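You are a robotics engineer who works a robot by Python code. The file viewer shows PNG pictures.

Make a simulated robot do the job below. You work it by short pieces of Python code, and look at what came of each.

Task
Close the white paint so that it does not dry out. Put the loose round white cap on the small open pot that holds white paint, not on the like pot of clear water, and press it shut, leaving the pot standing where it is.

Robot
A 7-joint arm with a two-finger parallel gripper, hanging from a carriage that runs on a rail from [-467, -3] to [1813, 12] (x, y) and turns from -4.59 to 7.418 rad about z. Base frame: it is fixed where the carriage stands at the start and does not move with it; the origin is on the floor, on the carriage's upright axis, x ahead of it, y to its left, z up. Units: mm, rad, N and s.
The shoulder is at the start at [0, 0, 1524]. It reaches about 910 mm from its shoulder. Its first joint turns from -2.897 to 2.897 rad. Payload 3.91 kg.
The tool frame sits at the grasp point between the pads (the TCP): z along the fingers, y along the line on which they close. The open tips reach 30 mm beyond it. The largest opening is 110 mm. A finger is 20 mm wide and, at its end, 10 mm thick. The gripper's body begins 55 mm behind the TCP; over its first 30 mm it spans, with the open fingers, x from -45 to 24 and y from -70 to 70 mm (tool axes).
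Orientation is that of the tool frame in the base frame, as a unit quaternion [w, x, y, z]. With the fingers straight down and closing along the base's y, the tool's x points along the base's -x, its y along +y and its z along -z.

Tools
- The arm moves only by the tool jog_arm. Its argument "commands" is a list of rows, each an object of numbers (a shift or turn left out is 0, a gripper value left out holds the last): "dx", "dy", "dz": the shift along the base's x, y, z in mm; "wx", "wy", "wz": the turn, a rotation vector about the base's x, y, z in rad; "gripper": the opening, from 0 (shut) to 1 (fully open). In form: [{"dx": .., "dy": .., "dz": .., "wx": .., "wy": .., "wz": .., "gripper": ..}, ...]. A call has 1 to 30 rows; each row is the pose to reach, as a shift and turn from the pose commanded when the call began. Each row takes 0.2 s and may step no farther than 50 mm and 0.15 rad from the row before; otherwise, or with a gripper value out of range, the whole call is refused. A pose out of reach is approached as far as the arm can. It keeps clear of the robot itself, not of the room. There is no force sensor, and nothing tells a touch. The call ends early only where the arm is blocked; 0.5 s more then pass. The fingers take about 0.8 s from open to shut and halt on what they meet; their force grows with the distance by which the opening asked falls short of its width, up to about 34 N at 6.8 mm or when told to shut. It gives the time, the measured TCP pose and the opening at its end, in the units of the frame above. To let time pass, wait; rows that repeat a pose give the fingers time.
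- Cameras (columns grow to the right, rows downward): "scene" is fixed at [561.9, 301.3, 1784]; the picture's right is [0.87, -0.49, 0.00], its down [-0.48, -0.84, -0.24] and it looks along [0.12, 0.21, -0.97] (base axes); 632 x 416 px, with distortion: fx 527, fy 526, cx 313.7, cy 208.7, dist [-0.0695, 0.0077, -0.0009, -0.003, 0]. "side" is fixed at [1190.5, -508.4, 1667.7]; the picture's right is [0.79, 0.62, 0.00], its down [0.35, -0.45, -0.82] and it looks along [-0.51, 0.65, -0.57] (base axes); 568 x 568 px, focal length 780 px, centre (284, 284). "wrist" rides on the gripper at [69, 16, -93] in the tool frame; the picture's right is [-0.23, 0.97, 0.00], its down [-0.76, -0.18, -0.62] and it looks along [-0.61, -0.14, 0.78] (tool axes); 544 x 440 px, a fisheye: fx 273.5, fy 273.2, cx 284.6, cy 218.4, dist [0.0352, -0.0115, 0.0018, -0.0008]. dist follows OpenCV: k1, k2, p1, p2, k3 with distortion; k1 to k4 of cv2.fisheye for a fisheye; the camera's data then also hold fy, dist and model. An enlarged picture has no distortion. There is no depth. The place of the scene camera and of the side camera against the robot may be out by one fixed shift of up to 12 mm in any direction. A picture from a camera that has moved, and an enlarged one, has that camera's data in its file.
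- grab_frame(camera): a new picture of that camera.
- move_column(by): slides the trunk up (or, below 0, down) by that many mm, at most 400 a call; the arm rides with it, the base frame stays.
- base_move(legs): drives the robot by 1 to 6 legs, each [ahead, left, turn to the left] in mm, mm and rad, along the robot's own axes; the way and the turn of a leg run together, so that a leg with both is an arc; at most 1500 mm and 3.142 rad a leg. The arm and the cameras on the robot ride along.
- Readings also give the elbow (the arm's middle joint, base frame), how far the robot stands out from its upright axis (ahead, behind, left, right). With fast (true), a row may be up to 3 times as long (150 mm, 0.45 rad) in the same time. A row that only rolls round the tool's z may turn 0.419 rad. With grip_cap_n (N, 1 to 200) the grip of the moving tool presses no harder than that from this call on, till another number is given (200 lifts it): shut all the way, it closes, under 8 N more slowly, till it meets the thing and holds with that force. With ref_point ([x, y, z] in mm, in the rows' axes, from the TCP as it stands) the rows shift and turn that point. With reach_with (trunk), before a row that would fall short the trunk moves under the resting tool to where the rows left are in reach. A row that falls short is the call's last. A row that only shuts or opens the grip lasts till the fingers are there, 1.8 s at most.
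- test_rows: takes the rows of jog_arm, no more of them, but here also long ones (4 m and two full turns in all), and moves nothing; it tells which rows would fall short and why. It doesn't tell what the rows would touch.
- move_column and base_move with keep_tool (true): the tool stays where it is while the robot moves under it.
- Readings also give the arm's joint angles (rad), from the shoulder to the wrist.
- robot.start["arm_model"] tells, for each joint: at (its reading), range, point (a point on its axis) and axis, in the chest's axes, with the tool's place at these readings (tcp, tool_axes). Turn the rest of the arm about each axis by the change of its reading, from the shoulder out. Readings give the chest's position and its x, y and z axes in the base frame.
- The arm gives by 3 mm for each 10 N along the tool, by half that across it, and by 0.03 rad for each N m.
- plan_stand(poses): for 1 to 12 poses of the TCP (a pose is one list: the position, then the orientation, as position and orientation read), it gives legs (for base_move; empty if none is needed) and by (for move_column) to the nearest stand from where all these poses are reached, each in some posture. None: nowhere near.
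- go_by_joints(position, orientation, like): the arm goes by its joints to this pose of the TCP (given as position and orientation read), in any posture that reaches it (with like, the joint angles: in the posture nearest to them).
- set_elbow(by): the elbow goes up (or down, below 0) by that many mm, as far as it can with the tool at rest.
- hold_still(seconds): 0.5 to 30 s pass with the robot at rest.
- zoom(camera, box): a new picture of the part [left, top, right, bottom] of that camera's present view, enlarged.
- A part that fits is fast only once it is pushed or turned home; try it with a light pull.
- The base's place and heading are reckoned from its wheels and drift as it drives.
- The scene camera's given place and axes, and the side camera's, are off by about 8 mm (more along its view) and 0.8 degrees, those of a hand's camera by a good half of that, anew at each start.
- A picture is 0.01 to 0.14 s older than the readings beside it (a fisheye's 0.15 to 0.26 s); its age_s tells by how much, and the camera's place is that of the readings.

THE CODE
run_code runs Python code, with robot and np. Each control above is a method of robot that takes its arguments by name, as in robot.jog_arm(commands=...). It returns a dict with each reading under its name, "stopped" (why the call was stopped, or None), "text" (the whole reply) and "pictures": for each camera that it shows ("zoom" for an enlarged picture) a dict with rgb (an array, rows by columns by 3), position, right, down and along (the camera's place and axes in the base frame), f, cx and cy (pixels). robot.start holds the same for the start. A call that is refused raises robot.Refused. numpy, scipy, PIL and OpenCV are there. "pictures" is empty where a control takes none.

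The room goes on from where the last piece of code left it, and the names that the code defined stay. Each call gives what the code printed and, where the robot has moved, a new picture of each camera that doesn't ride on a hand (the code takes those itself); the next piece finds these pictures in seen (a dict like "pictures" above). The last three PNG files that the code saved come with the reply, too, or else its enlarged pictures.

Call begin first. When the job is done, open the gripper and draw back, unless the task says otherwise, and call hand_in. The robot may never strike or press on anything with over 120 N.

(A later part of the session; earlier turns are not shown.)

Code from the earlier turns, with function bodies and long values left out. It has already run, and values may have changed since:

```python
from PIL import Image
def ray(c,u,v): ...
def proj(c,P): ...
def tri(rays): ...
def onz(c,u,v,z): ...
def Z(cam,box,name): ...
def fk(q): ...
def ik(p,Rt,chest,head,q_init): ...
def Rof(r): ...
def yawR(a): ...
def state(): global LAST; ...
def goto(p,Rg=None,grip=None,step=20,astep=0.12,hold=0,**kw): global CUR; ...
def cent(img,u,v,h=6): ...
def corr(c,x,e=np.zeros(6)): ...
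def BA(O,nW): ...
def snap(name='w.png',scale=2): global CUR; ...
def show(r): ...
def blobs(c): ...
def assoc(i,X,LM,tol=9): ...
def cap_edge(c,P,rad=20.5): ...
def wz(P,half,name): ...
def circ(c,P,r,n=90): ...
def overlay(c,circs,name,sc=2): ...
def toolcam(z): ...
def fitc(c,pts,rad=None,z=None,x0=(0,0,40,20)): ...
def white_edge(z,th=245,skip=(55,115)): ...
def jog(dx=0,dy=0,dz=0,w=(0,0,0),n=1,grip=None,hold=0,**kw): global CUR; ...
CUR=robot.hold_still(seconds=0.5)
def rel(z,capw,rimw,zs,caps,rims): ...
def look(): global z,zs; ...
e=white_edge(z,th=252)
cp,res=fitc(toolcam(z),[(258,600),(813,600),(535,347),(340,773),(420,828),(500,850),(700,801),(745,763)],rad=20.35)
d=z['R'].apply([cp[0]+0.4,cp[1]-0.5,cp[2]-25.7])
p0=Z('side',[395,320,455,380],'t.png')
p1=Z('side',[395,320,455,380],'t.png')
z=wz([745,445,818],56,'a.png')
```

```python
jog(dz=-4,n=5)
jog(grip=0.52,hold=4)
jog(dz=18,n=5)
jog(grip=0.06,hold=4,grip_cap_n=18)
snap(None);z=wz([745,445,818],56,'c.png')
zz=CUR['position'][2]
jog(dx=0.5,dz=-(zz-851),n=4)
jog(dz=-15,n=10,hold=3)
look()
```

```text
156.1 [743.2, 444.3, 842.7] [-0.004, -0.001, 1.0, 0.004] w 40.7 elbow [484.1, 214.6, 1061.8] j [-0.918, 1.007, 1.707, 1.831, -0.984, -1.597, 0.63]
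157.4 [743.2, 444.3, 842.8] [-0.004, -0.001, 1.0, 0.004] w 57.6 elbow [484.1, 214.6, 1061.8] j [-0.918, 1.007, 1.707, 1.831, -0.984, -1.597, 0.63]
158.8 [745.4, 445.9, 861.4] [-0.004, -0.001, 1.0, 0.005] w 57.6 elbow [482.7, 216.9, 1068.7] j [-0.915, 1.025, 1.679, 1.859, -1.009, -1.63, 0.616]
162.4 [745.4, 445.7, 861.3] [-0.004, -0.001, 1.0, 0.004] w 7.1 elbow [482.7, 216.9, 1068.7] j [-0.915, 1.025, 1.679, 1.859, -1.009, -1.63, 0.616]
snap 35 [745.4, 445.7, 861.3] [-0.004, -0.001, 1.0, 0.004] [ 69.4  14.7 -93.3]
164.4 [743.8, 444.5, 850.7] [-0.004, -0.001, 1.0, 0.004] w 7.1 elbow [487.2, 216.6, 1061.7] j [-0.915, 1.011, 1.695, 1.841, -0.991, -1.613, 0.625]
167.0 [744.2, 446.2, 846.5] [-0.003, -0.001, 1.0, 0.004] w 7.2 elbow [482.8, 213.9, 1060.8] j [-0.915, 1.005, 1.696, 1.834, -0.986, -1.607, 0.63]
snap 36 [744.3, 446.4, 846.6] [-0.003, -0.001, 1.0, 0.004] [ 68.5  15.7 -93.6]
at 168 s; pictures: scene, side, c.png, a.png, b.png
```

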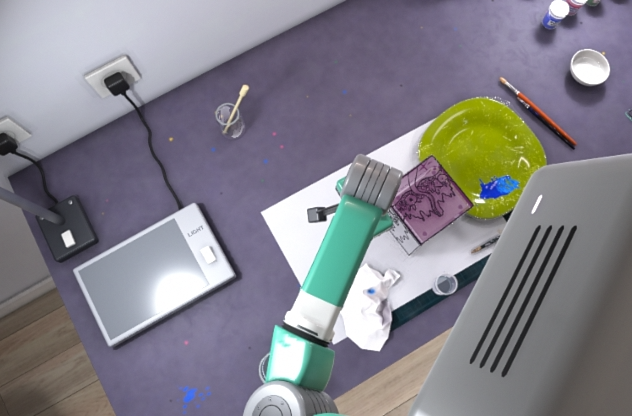

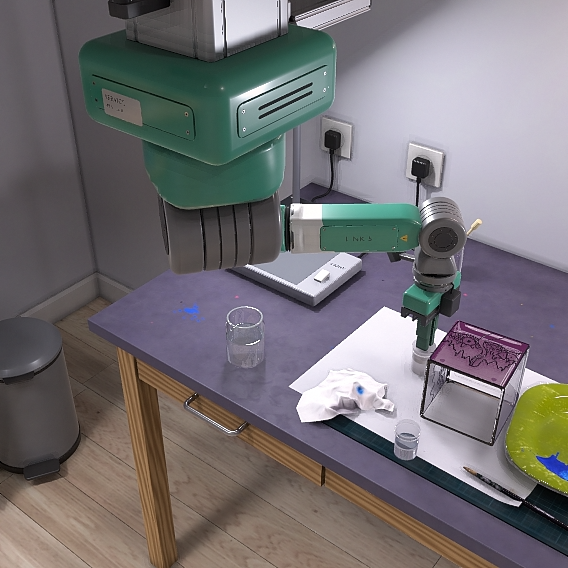

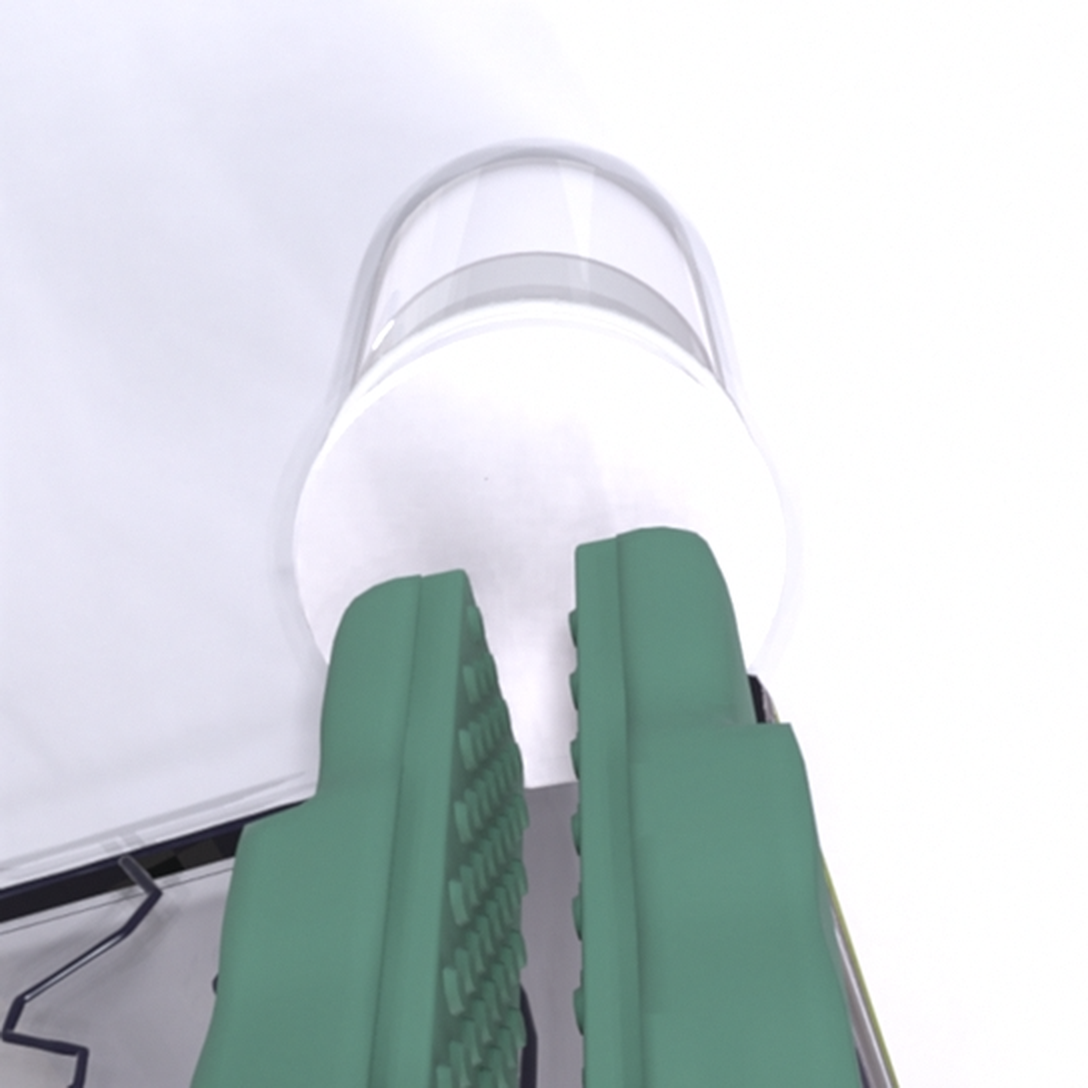

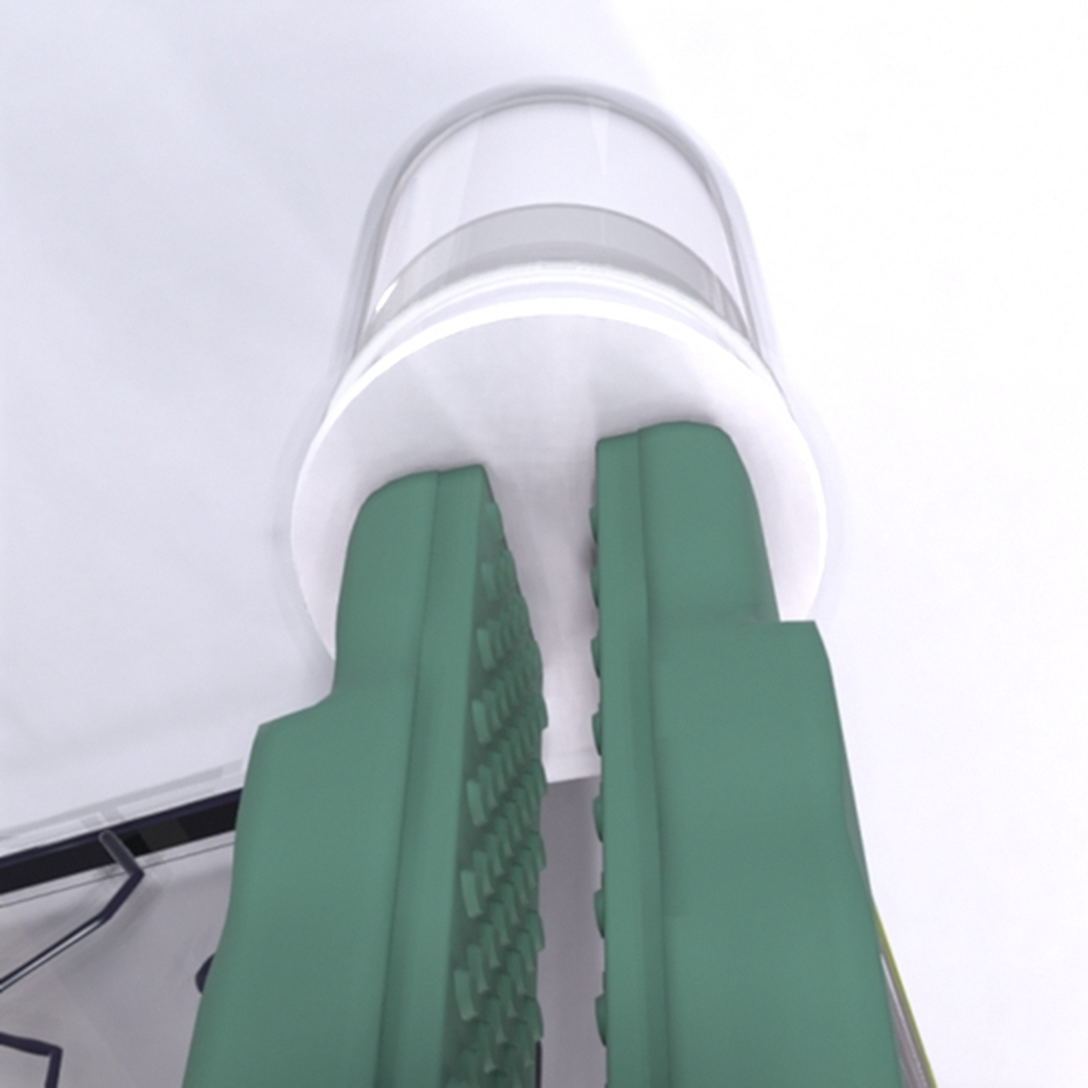

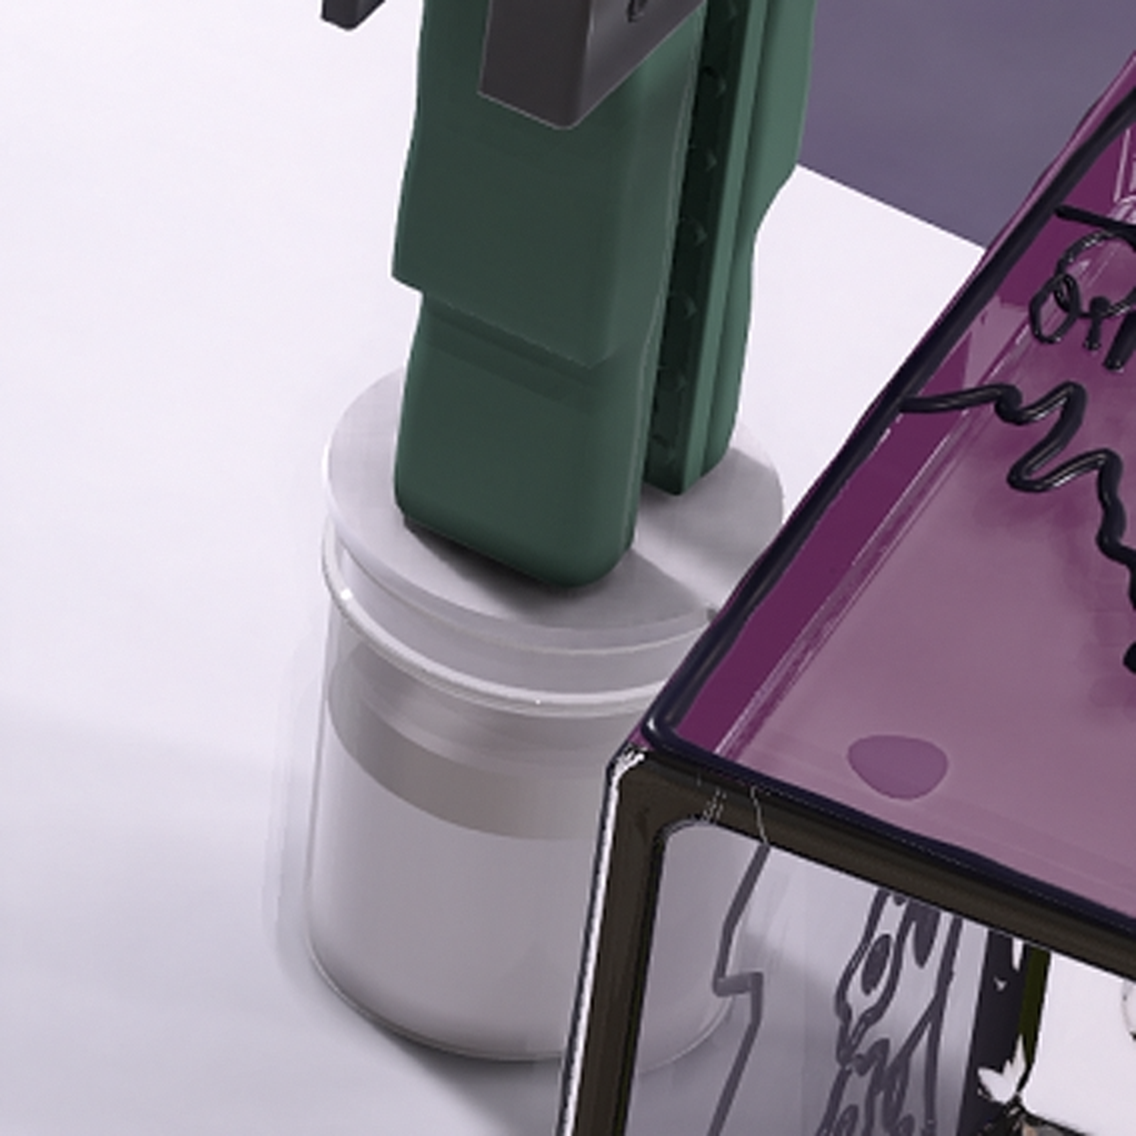

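```python
jog(dz=20,n=7)
jog(dz=80,n=6)
jog(grip=1.0,hold=4,grip_cap_n=200)
CUR=robot.move_column(by=200);show(CUR)
goto([600,430,CUR['position'][2]],None,step=25)
CUR=robot.hold_still(seconds=2)
zs=Z('side',[395,320,455,380],'b.png');Image.fromarray(zs['rgb']).resize((1136,1136),Image.LANCZOS).save('b.png')
zt=Z('scene',[290,110,480,310],'a.png')
```

```text
169.7 [746.3, 444.2, 855.5] [-0.003, -0.001, 1.0, 0.004] w 7.1 elbow [483.7, 218.6, 1065.3] j [-0.911, 1.023, 1.693, 1.848, -1.004, -1.613, 0.614]
171.3 [744.8, 445.2, 935.5] [-0.003, -0.001, 1.0, 0.005] w 7.1 elbow [474.2, 231.9, 1093.3] j [-0.894, 1.1, 1.555, 1.95, -1.122, -1.751, 0.564]
173.1 [744.8, 445.1, 935.4] [-0.003, -0.001, 1.0, 0.005] w 110.1 elbow [474.2, 231.9, 1093.3] j [-0.892, 1.1, 1.555, 1.948, -1.122, -1.751, 0.564]
176.2 [745.5, 445.1, 1134.8] [-0.003, -0.001, 1.0, 0.005] w 110.1 elbow [472.2, 232.1, 1294.9] j [-0.892, 1.112, 1.56, 1.951, -1.134, -1.745, 0.557]
177.8 [600.8, 429.6, 1133.7] [0.0, -0.001, 1.0, 0.004] w 110.1 elbow [407.1, 145.1, 1307.9] j [-1.239, 1.148, 1.6, 1.969, -1.161, -1.7, 0.866]
at 180 s; pictures: scene, side, b.png, a.png
```

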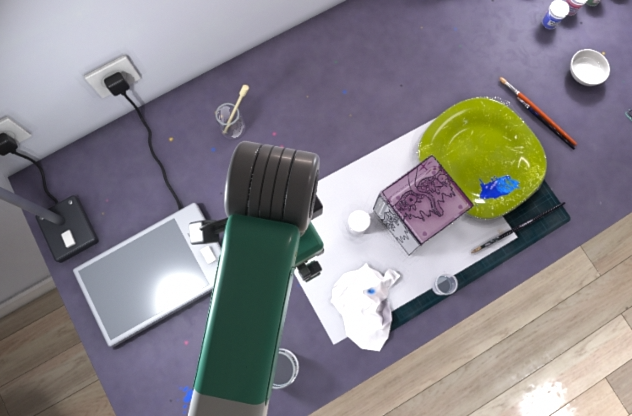

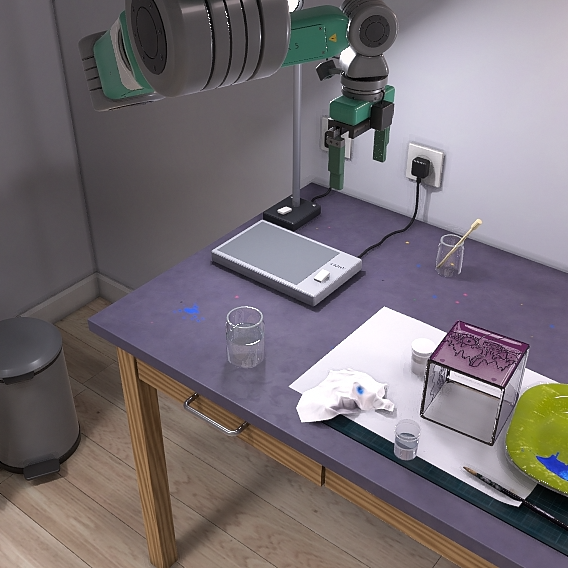

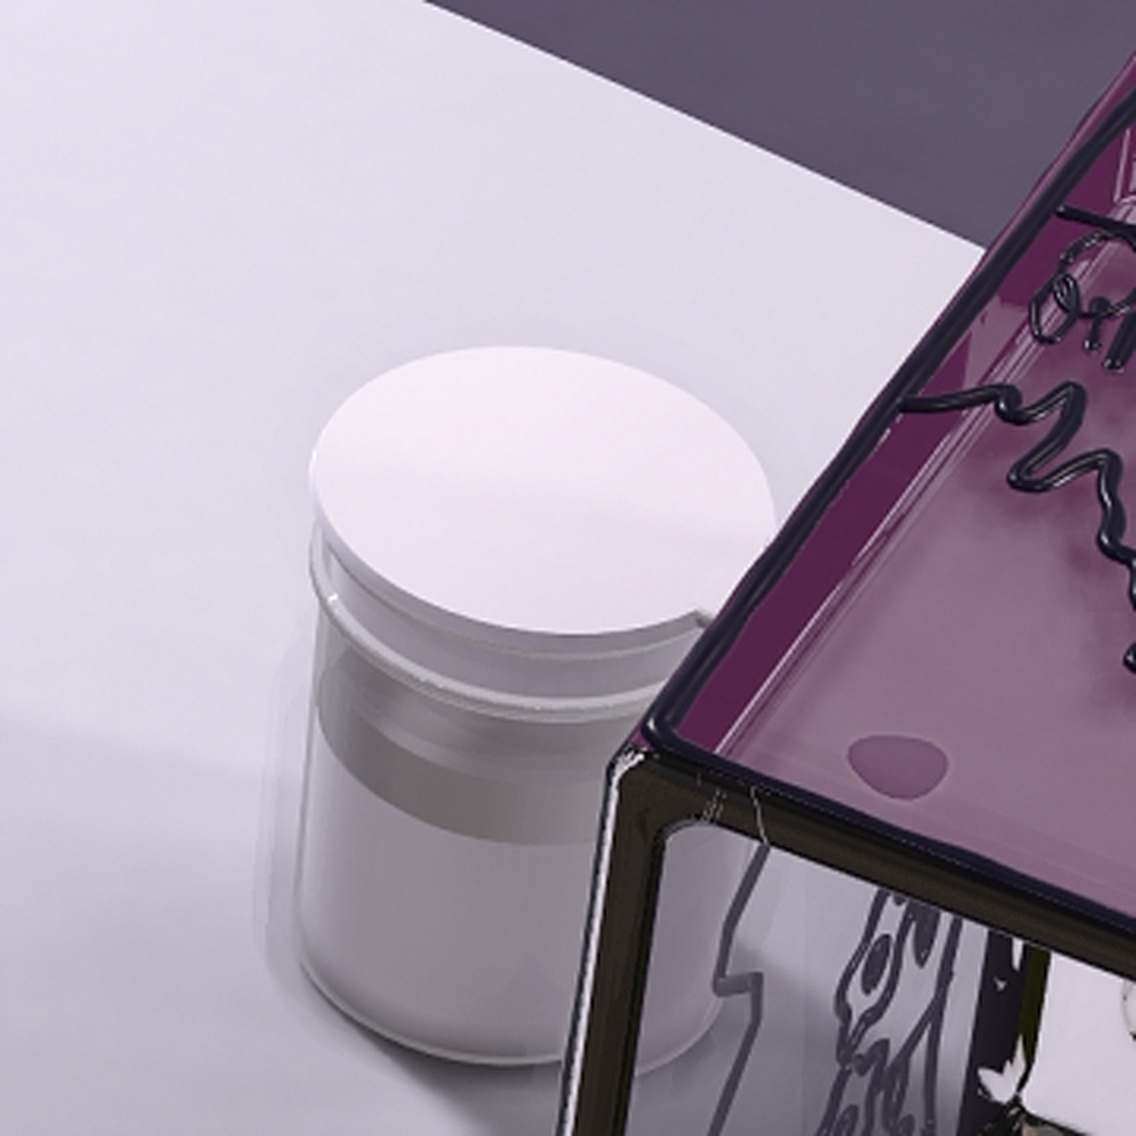

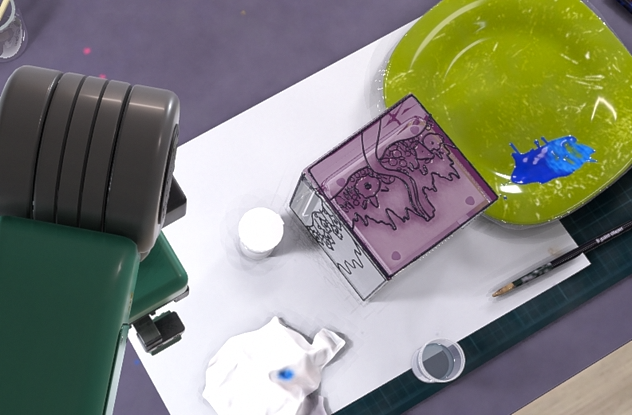

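Request:
hand_in()

```text
Handed in.
```

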